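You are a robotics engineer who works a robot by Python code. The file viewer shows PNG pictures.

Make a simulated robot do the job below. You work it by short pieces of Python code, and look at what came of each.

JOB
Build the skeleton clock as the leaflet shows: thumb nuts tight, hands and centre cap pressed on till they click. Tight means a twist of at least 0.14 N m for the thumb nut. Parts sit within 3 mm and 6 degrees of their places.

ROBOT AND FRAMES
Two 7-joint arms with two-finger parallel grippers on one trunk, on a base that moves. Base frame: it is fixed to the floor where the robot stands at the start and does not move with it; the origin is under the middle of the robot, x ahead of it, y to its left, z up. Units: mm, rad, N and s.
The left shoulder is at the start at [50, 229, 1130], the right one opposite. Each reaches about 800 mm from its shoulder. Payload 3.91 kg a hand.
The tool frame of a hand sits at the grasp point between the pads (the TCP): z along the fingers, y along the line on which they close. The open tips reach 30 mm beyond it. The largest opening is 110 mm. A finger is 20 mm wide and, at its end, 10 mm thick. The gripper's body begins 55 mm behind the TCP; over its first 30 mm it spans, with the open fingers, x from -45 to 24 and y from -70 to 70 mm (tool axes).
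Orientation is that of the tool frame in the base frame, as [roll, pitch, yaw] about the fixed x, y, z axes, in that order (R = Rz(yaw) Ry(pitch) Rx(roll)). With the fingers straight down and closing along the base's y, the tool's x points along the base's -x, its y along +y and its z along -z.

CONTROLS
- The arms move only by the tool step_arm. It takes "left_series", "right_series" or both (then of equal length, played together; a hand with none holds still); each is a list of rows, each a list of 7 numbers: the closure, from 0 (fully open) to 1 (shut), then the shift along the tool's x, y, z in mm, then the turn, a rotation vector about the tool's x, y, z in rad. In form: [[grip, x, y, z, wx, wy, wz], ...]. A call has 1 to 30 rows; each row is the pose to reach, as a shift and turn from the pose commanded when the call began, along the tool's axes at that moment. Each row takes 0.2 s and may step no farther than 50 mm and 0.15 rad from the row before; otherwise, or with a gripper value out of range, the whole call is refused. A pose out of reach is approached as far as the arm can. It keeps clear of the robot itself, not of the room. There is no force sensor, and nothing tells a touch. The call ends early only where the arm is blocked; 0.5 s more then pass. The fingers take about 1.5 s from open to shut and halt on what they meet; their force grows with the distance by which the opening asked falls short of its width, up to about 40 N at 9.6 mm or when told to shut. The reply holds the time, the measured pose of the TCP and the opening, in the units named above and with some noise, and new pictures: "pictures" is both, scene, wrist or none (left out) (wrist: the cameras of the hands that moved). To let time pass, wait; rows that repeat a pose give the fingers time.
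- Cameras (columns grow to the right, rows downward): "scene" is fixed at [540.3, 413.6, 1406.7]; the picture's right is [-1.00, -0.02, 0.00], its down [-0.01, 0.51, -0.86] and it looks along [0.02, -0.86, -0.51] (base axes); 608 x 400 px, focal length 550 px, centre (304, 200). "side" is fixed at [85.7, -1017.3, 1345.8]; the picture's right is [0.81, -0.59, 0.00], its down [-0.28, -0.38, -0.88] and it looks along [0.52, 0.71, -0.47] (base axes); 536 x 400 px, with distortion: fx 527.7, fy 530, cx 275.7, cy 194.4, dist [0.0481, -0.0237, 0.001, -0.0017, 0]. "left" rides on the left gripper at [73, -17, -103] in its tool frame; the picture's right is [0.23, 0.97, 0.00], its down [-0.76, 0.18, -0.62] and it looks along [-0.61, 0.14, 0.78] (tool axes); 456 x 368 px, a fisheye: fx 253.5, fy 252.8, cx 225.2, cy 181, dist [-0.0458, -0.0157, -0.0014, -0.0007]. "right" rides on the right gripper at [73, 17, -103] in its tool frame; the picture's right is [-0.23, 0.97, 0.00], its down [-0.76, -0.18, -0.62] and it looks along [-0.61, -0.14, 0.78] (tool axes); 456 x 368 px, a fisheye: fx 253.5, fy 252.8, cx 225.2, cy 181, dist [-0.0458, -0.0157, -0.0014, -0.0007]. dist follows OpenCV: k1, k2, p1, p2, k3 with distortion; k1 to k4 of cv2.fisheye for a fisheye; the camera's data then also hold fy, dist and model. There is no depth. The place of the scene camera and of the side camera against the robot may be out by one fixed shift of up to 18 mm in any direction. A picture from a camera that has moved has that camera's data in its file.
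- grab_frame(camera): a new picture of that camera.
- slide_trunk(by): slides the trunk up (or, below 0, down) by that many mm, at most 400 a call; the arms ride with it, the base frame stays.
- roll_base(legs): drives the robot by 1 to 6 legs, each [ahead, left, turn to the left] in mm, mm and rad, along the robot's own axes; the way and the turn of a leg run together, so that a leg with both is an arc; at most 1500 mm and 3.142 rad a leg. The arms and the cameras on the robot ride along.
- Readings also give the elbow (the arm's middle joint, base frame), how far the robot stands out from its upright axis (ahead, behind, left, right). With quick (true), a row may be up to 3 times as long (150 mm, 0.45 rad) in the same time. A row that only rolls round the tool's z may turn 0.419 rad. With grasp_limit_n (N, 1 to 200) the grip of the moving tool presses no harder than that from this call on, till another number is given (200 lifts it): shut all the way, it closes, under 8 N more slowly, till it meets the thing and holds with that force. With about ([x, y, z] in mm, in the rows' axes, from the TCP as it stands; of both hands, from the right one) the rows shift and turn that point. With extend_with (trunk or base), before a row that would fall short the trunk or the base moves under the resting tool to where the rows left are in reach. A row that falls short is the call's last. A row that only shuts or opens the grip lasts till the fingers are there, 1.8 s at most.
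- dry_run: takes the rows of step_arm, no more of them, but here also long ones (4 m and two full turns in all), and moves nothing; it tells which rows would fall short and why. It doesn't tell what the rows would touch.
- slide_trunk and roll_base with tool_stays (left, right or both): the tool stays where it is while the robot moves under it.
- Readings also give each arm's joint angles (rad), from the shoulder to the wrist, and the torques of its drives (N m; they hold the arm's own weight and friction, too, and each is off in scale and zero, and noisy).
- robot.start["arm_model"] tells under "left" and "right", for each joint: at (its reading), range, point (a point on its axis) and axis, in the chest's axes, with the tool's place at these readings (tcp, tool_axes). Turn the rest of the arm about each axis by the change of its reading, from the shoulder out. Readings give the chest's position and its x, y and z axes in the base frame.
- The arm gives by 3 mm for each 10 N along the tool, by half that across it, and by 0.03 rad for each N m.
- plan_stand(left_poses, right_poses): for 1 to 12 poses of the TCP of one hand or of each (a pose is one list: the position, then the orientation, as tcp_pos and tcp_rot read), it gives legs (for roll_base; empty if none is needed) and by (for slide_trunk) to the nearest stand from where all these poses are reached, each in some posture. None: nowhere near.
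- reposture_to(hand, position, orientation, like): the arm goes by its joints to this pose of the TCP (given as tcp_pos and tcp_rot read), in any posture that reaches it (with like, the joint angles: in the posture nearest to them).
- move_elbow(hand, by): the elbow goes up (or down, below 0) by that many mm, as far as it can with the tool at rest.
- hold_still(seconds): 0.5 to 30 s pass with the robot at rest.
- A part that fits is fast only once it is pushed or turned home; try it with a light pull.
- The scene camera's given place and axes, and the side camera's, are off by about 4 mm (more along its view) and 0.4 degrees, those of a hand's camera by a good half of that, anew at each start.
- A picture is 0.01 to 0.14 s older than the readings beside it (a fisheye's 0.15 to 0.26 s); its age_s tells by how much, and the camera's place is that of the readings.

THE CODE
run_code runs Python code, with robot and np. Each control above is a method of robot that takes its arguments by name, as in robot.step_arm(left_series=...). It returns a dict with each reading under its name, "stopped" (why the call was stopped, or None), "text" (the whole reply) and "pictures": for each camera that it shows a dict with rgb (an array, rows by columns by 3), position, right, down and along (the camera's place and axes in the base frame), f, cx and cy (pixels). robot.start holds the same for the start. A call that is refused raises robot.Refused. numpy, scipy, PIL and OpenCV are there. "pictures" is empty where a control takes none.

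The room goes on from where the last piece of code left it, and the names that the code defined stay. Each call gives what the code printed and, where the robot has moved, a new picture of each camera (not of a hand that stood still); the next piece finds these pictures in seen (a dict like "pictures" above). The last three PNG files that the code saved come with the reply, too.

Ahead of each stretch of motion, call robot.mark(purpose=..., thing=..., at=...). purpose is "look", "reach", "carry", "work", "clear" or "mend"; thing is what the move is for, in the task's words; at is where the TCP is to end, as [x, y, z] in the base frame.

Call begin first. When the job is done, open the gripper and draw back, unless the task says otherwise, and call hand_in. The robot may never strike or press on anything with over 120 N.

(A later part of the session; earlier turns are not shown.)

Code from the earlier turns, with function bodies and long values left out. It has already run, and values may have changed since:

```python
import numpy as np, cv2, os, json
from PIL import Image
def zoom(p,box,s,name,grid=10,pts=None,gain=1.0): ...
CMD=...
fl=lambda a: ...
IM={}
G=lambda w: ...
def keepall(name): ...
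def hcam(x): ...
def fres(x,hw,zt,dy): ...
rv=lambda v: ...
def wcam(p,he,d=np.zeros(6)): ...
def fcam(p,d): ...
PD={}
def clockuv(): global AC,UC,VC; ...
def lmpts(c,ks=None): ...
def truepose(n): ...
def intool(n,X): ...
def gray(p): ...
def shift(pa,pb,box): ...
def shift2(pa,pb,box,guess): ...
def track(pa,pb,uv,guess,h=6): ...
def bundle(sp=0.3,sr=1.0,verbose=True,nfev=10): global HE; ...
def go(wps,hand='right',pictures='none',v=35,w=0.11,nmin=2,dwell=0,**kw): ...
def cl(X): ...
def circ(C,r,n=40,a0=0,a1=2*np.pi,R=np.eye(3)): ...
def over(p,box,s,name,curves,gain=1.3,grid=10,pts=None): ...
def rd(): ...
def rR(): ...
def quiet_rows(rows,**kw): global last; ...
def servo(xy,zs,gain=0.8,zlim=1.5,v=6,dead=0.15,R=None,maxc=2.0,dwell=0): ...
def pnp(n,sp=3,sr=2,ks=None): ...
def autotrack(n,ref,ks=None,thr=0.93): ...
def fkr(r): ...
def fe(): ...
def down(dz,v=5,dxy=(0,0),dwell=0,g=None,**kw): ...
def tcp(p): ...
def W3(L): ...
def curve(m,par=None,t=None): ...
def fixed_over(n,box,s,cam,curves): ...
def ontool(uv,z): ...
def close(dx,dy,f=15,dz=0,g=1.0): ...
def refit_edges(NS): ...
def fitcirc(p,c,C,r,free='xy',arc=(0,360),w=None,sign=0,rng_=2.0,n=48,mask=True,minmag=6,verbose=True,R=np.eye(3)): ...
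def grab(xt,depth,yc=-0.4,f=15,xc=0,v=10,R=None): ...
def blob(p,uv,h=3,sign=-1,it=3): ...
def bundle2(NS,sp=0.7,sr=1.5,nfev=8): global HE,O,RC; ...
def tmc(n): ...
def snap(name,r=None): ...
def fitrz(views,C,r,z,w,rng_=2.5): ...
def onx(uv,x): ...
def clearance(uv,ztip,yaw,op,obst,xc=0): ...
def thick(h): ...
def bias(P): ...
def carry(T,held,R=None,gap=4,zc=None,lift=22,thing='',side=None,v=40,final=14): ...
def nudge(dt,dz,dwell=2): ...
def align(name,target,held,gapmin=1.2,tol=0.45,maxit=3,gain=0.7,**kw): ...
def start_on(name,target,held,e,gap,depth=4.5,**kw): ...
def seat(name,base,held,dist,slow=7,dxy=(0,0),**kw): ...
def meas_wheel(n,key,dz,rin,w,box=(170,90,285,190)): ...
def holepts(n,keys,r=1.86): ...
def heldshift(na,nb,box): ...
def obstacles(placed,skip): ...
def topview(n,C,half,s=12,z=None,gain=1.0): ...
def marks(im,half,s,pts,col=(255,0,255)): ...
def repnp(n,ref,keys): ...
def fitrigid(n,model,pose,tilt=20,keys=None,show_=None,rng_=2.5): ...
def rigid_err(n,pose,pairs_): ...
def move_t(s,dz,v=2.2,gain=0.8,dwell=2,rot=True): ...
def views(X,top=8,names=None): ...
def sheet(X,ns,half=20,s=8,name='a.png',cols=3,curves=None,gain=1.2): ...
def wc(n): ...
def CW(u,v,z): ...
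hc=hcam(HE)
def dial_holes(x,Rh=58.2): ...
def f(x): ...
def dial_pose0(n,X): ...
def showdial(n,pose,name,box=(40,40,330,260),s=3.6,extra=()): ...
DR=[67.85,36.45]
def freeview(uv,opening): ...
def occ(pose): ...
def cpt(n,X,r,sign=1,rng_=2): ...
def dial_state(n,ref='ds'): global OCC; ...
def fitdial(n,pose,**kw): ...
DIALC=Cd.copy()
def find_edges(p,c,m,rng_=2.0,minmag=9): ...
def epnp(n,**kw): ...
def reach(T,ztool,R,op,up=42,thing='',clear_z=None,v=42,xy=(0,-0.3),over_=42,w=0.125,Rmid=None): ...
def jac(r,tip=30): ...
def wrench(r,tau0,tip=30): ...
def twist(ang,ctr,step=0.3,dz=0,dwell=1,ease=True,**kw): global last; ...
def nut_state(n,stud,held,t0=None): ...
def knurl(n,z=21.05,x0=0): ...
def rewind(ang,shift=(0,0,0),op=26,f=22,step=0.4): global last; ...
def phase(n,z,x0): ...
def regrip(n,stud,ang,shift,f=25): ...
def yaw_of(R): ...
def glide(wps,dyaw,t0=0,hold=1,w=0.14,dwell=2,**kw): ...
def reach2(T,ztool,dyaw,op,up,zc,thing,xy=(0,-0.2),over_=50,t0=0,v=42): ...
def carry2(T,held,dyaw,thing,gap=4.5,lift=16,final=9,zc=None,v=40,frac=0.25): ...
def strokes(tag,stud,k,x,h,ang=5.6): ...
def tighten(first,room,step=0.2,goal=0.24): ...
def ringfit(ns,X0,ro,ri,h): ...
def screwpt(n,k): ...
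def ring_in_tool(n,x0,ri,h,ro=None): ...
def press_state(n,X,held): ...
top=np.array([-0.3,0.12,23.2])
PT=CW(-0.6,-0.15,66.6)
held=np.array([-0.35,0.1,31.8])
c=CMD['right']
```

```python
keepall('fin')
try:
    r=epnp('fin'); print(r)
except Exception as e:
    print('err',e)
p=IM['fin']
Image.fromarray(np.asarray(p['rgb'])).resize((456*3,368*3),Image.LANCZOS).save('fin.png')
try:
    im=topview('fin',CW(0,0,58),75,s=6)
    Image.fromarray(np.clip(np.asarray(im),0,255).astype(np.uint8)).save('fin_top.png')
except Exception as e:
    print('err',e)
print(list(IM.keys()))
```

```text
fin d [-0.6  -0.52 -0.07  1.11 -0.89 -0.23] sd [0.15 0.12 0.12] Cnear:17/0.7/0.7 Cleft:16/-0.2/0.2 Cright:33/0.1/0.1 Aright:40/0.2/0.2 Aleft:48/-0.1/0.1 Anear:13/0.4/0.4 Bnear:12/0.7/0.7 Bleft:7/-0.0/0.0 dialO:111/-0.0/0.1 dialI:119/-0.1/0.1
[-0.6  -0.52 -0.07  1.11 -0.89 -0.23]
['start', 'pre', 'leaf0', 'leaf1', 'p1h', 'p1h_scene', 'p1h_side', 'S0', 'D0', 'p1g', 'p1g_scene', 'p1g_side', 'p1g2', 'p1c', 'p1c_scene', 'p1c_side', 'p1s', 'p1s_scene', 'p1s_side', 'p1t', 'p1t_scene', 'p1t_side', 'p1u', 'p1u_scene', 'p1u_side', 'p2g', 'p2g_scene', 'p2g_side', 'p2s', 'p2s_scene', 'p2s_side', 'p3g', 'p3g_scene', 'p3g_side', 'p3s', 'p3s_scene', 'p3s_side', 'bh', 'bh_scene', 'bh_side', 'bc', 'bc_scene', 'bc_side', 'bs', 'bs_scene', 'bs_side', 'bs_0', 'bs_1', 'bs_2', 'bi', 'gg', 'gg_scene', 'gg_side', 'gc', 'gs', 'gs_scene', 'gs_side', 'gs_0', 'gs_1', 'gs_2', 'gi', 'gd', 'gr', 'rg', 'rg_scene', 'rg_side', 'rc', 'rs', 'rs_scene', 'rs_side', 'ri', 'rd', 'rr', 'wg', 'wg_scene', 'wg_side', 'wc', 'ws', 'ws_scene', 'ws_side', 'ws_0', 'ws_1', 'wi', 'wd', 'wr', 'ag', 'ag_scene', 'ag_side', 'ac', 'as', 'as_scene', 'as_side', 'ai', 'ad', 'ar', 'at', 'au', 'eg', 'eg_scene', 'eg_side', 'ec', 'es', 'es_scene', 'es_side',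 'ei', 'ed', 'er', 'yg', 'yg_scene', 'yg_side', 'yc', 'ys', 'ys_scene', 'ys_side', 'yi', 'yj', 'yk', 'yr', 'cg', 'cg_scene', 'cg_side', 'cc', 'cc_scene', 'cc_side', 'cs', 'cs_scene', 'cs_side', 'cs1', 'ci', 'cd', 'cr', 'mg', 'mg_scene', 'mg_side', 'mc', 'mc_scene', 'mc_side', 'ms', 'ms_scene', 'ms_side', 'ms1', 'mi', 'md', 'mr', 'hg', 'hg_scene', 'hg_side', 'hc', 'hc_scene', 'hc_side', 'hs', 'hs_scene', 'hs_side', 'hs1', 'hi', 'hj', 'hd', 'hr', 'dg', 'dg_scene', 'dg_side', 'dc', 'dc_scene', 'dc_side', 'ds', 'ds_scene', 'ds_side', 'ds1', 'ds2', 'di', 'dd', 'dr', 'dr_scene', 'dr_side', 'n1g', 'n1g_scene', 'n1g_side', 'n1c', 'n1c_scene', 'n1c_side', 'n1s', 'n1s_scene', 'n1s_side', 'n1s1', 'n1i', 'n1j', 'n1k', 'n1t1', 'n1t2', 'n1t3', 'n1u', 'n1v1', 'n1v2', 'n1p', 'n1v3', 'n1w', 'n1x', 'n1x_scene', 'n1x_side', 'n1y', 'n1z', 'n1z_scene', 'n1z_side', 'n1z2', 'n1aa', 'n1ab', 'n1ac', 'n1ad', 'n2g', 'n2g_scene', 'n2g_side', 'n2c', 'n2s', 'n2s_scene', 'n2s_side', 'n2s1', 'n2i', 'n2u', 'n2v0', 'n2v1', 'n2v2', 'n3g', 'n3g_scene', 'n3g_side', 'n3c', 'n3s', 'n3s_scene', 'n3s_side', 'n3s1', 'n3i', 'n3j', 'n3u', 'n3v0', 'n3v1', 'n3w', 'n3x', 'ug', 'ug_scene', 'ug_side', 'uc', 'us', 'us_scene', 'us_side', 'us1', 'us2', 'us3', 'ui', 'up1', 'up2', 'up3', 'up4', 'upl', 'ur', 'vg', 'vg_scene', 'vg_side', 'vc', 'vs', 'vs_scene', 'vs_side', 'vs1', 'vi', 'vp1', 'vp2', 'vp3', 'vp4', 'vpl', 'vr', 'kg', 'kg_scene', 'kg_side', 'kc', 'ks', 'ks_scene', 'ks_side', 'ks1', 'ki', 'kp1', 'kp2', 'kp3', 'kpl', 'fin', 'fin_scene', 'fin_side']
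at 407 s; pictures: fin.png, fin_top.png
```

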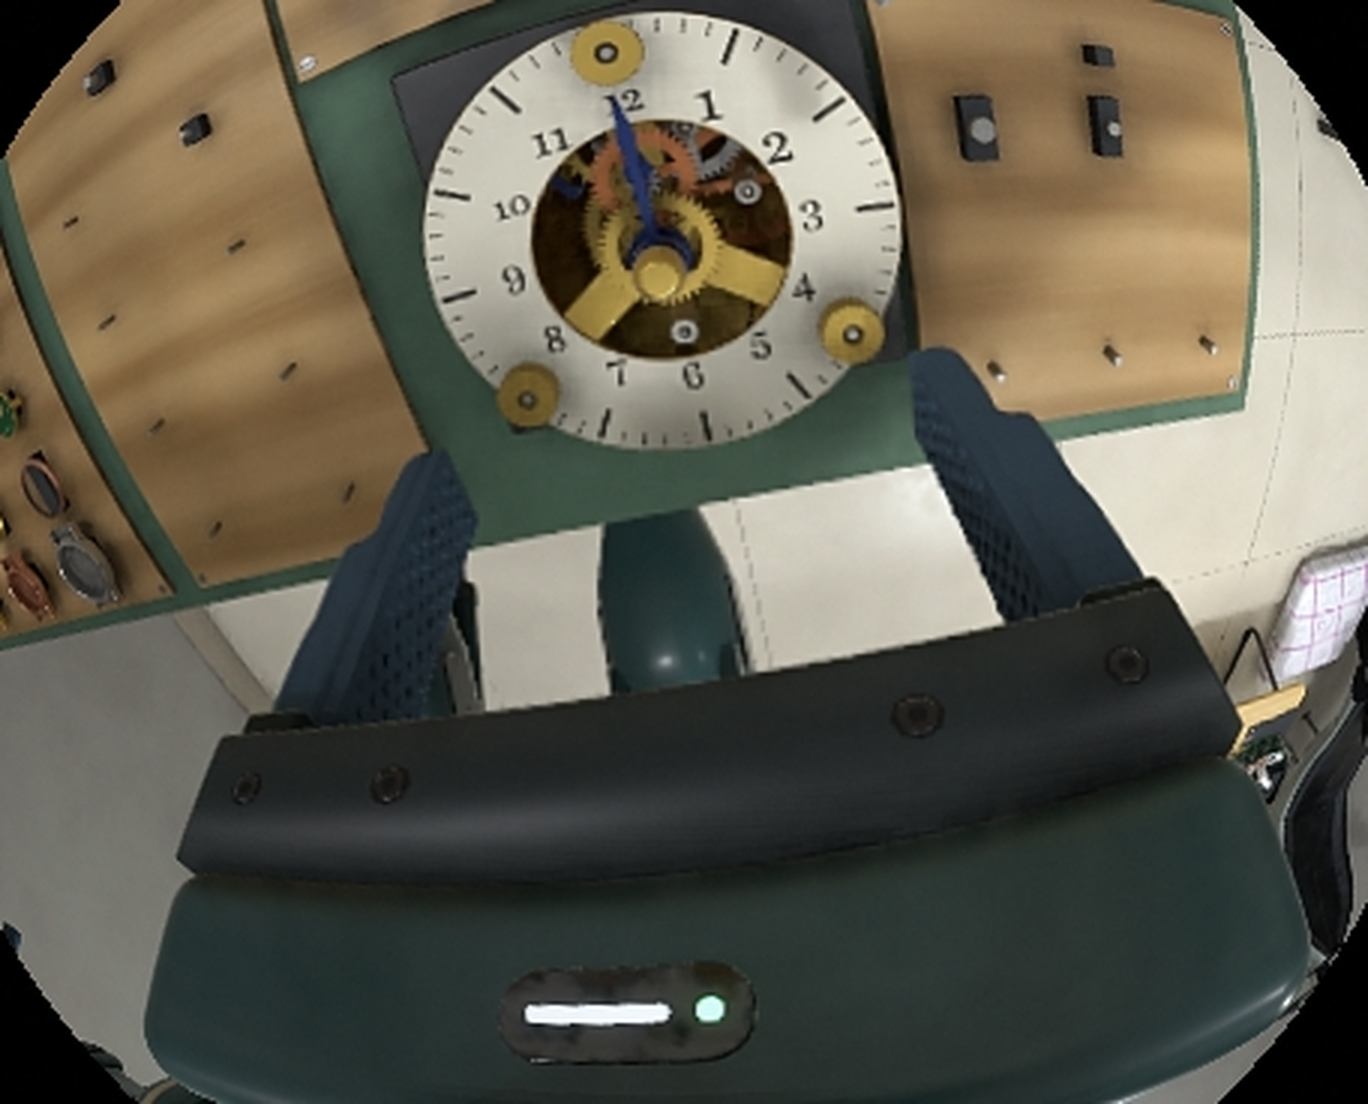

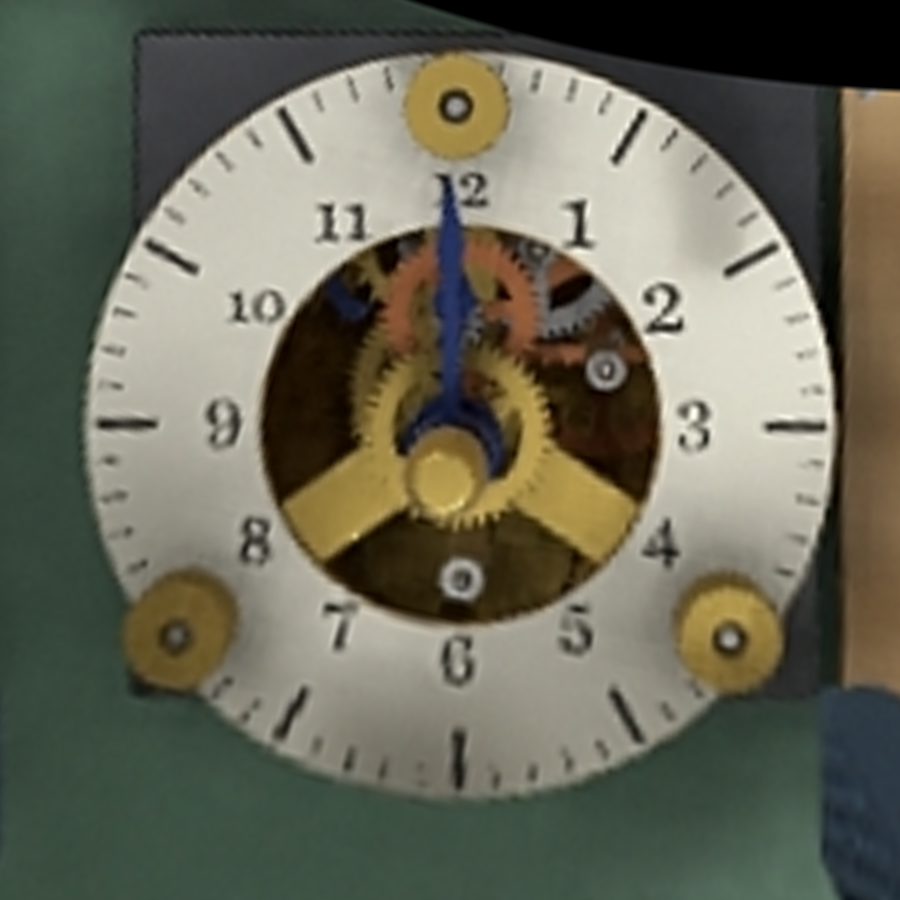

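```python
ims=[]
for n in ('hs','vs','ks','fin'):
    try:
        if n not in PD: epnp(n)
        im=topview(n,CW(15,15,24),35,s=7,gain=1.8)
        ims.append(np.clip(np.asarray(im),0,255).astype(np.uint8))
    except Exception as e:
        print(n,'err',e)
Image.fromarray(np.vstack([np.hstack(ims[:2]),np.hstack(ims[2:4])])).save('pal.png')
for n in ('leaf0','leaf1'):
    Image.fromarray(np.asarray(IM[n]['rgb'])).resize((456*3,368*3),Image.LANCZOS).save(n+'.png')
```

```text
at 407 s; pictures: pal.png, leaf0.png, leaf1.png
```

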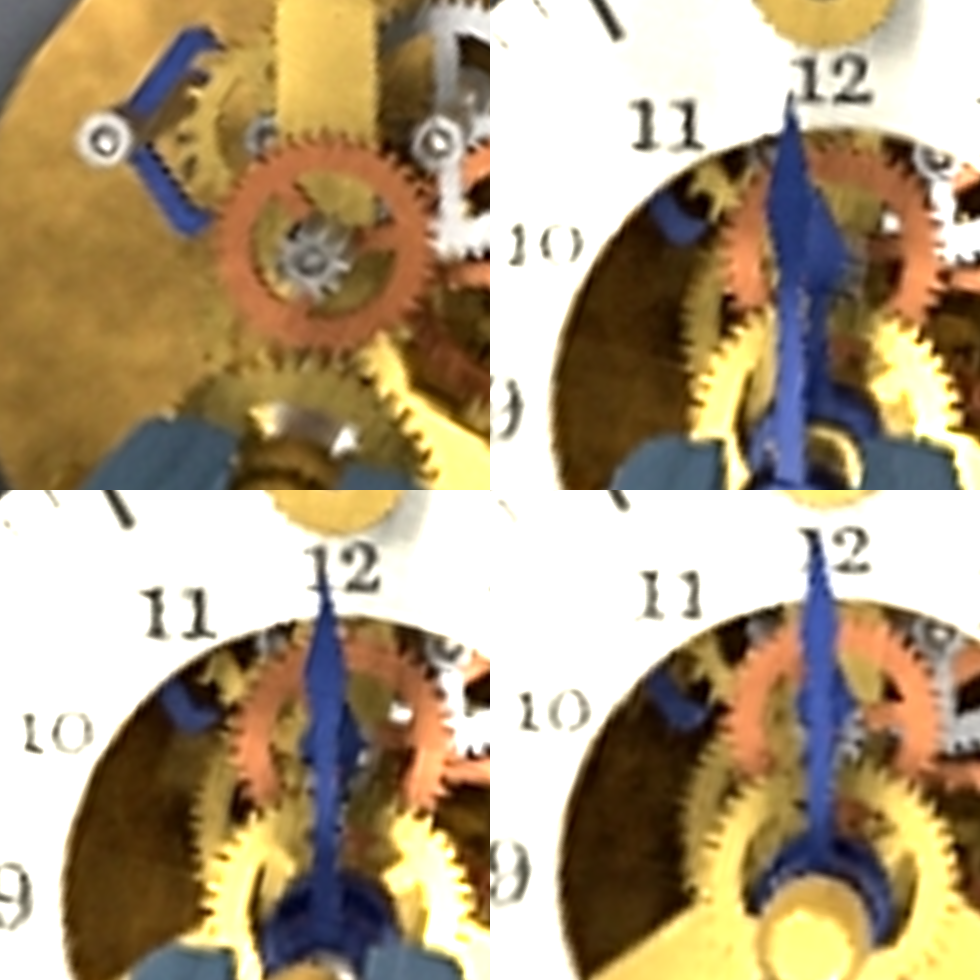

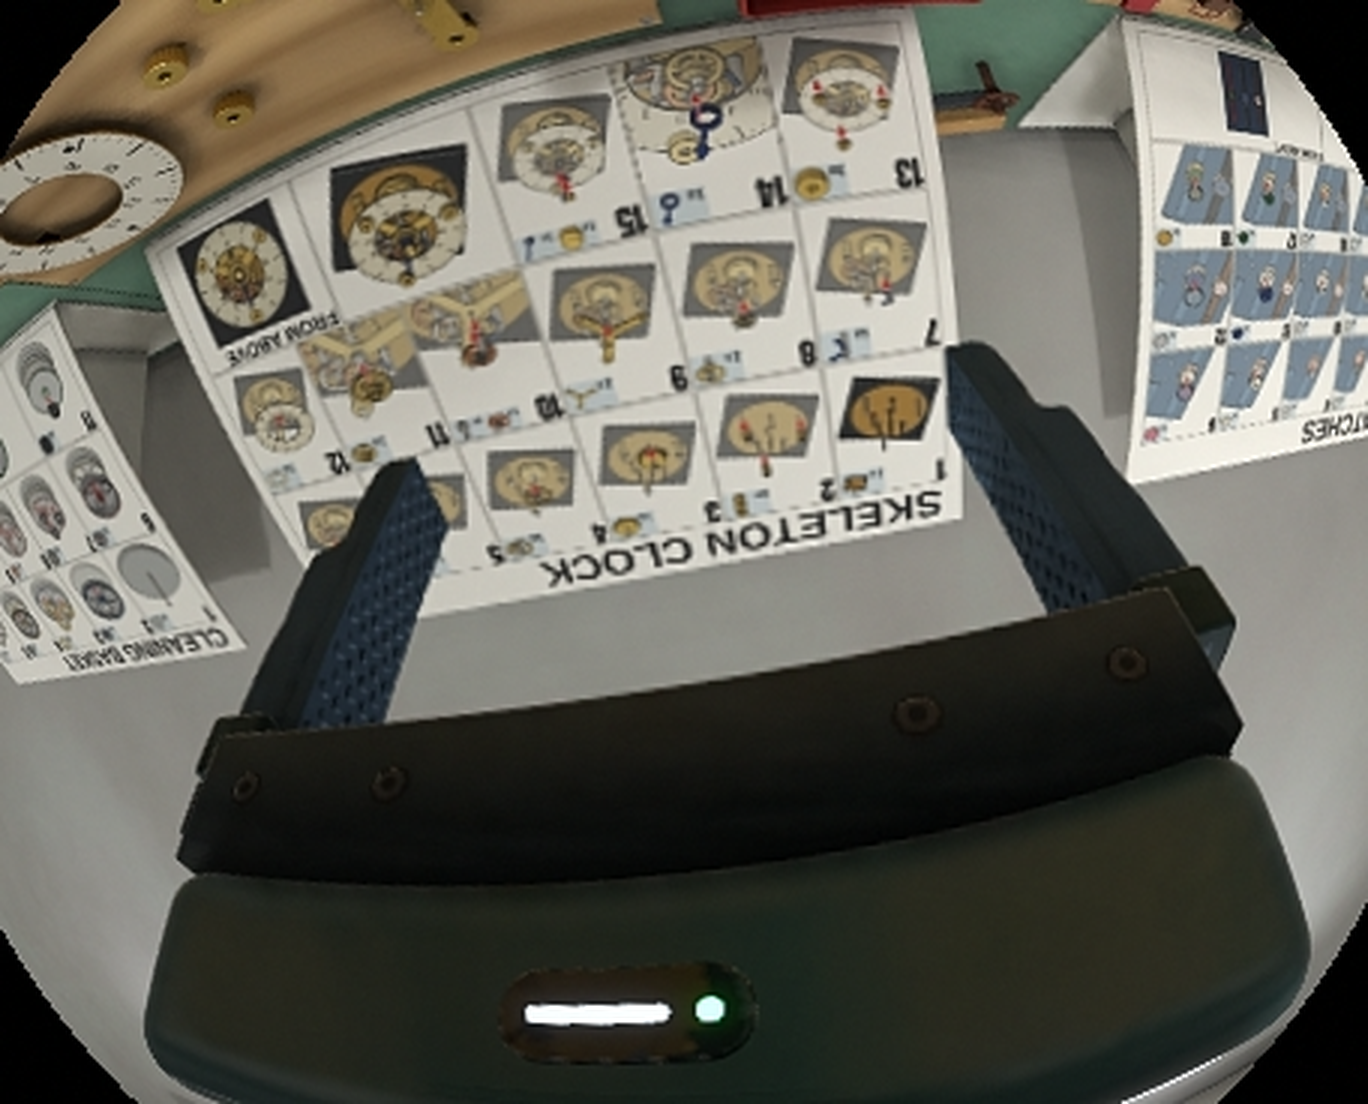

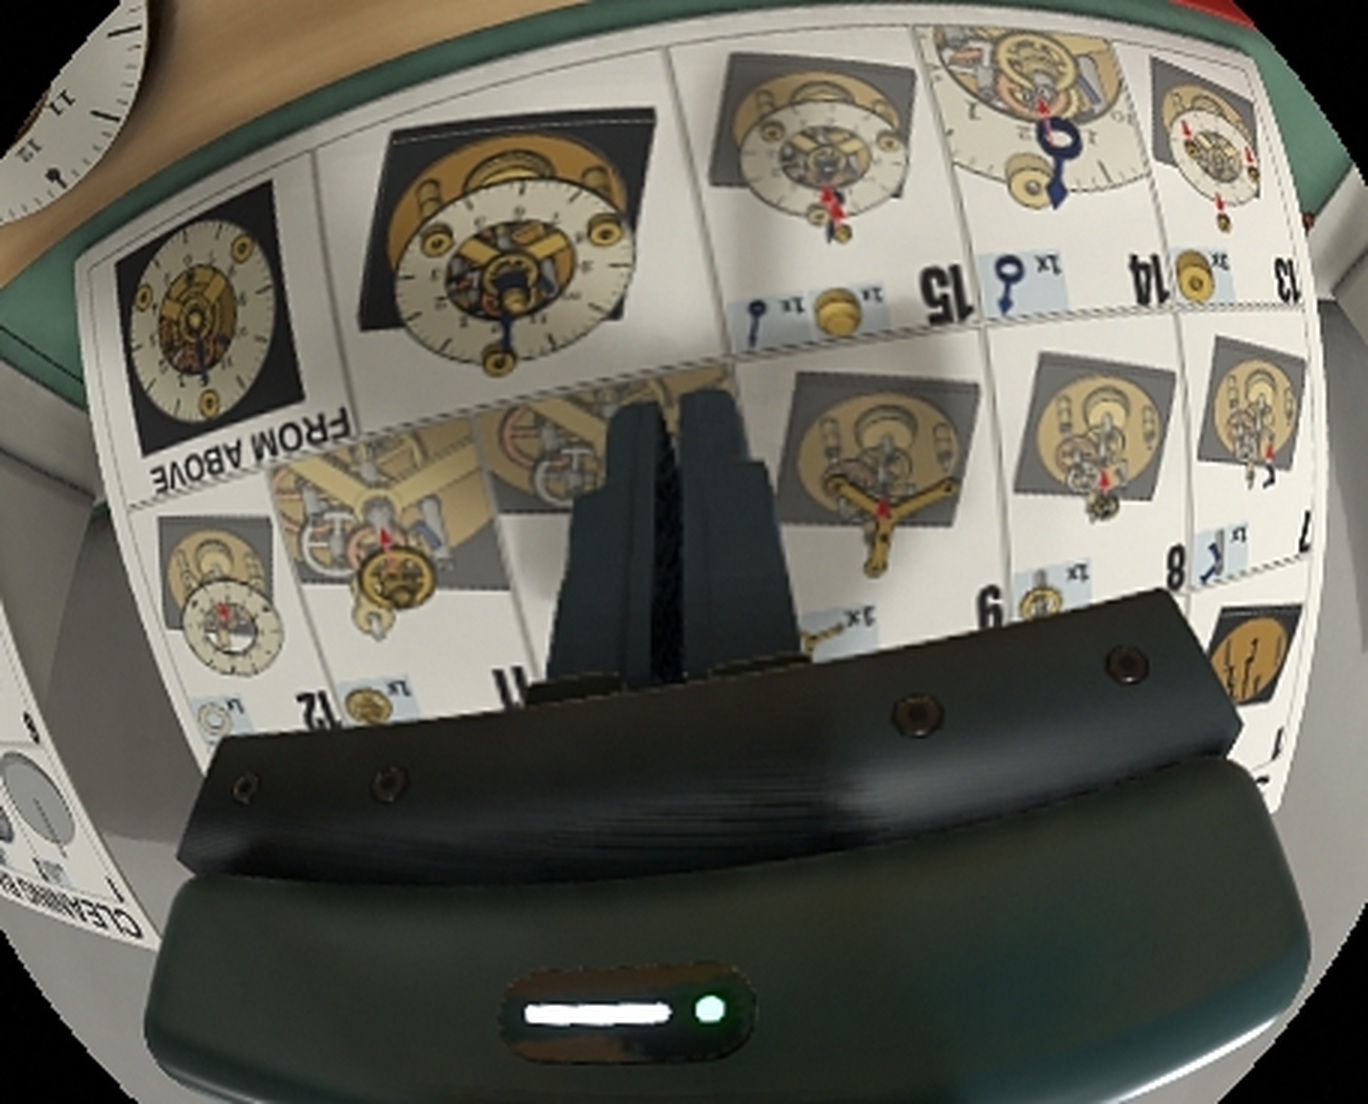

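```python
P=CMD['right']['P']+np.array([0,0,60.])-UC*110
robot.mark(purpose='clear',thing='skeleton clock',at=[float(x) for x in P])
r=go([(P,CMD['right']['R'],0.0)])
print(r['text'][:700] if isinstance(r,dict) else r)
```

```text
t 408.4 stopped None tcp [ 451.8 -386.1 1005.9] err [ 23.61  -4.36 -12.64] rot err mrad [-1.08 -2.86  2.45] open 109.9
   q [1.742, 1.337, -1.426, 2.515, 1.845, -1.717, -1.773] tau [5.7, -1.44, 4.32, -1.44, 0.09, -0.07, -0.03] chest [187.6, -128.2, 1128.1]
clock: 408.4
left_tcp_pos: [442.8, 249.2, 1032.5]
left_tcp_rot: [3.141, 0.002, -2.242]
left_opening: 109.9
left_joint angles: [2.028, 1.723, -1.602, 2.358, -1.312, 1.915, -1.564]
left_joint torques: [3.73, -4.1, 4.38, -2.89, 0.29, 0.02, 0.08]
left_elbow: [211.5, 410.7, 1113.7]
right_tcp_pos: [451.8, -386.1, 1005.9]
right_tcp_rot: [3.141, -0.003, -0.166]
right_opening: 109.9
right_joint angles: [1.742, 1.337, -1.426, 2.515, 1.845, -1.717, -1.773]
right_joint torques: [5.7, -1.44, 4.32, -1.44, 0.09, -0.07, -0.03]
right_elbow: [327.1, -652.8, 1146.8]
right hand out of reach, approached as far as the arm can: row 4 (row 4: joint 4 at its end (1 is at the shoulder); short by 14.0 mm and 0.0 rad)
at 408 s; pictures: scene, right, side
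```

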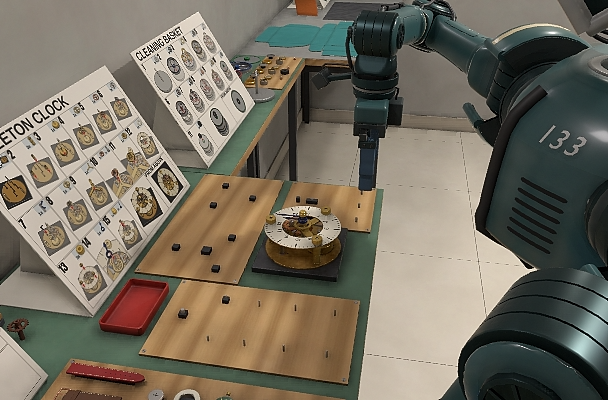

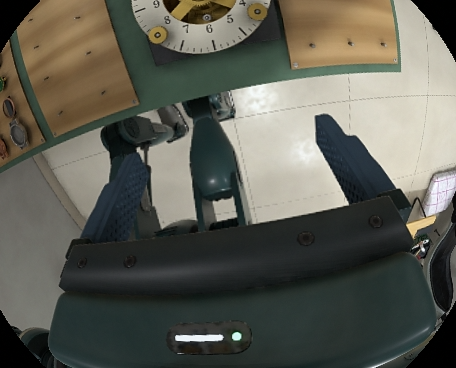

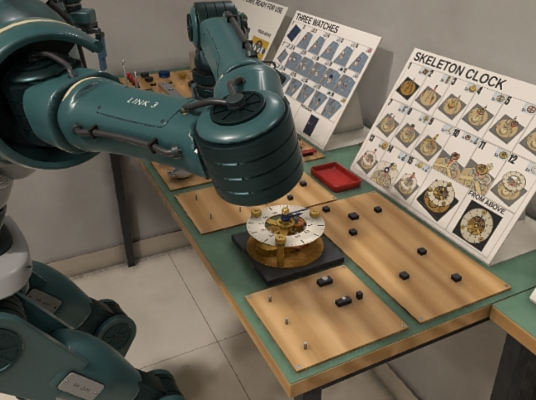

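Request:
hand_in()

```text
Handed in.
```

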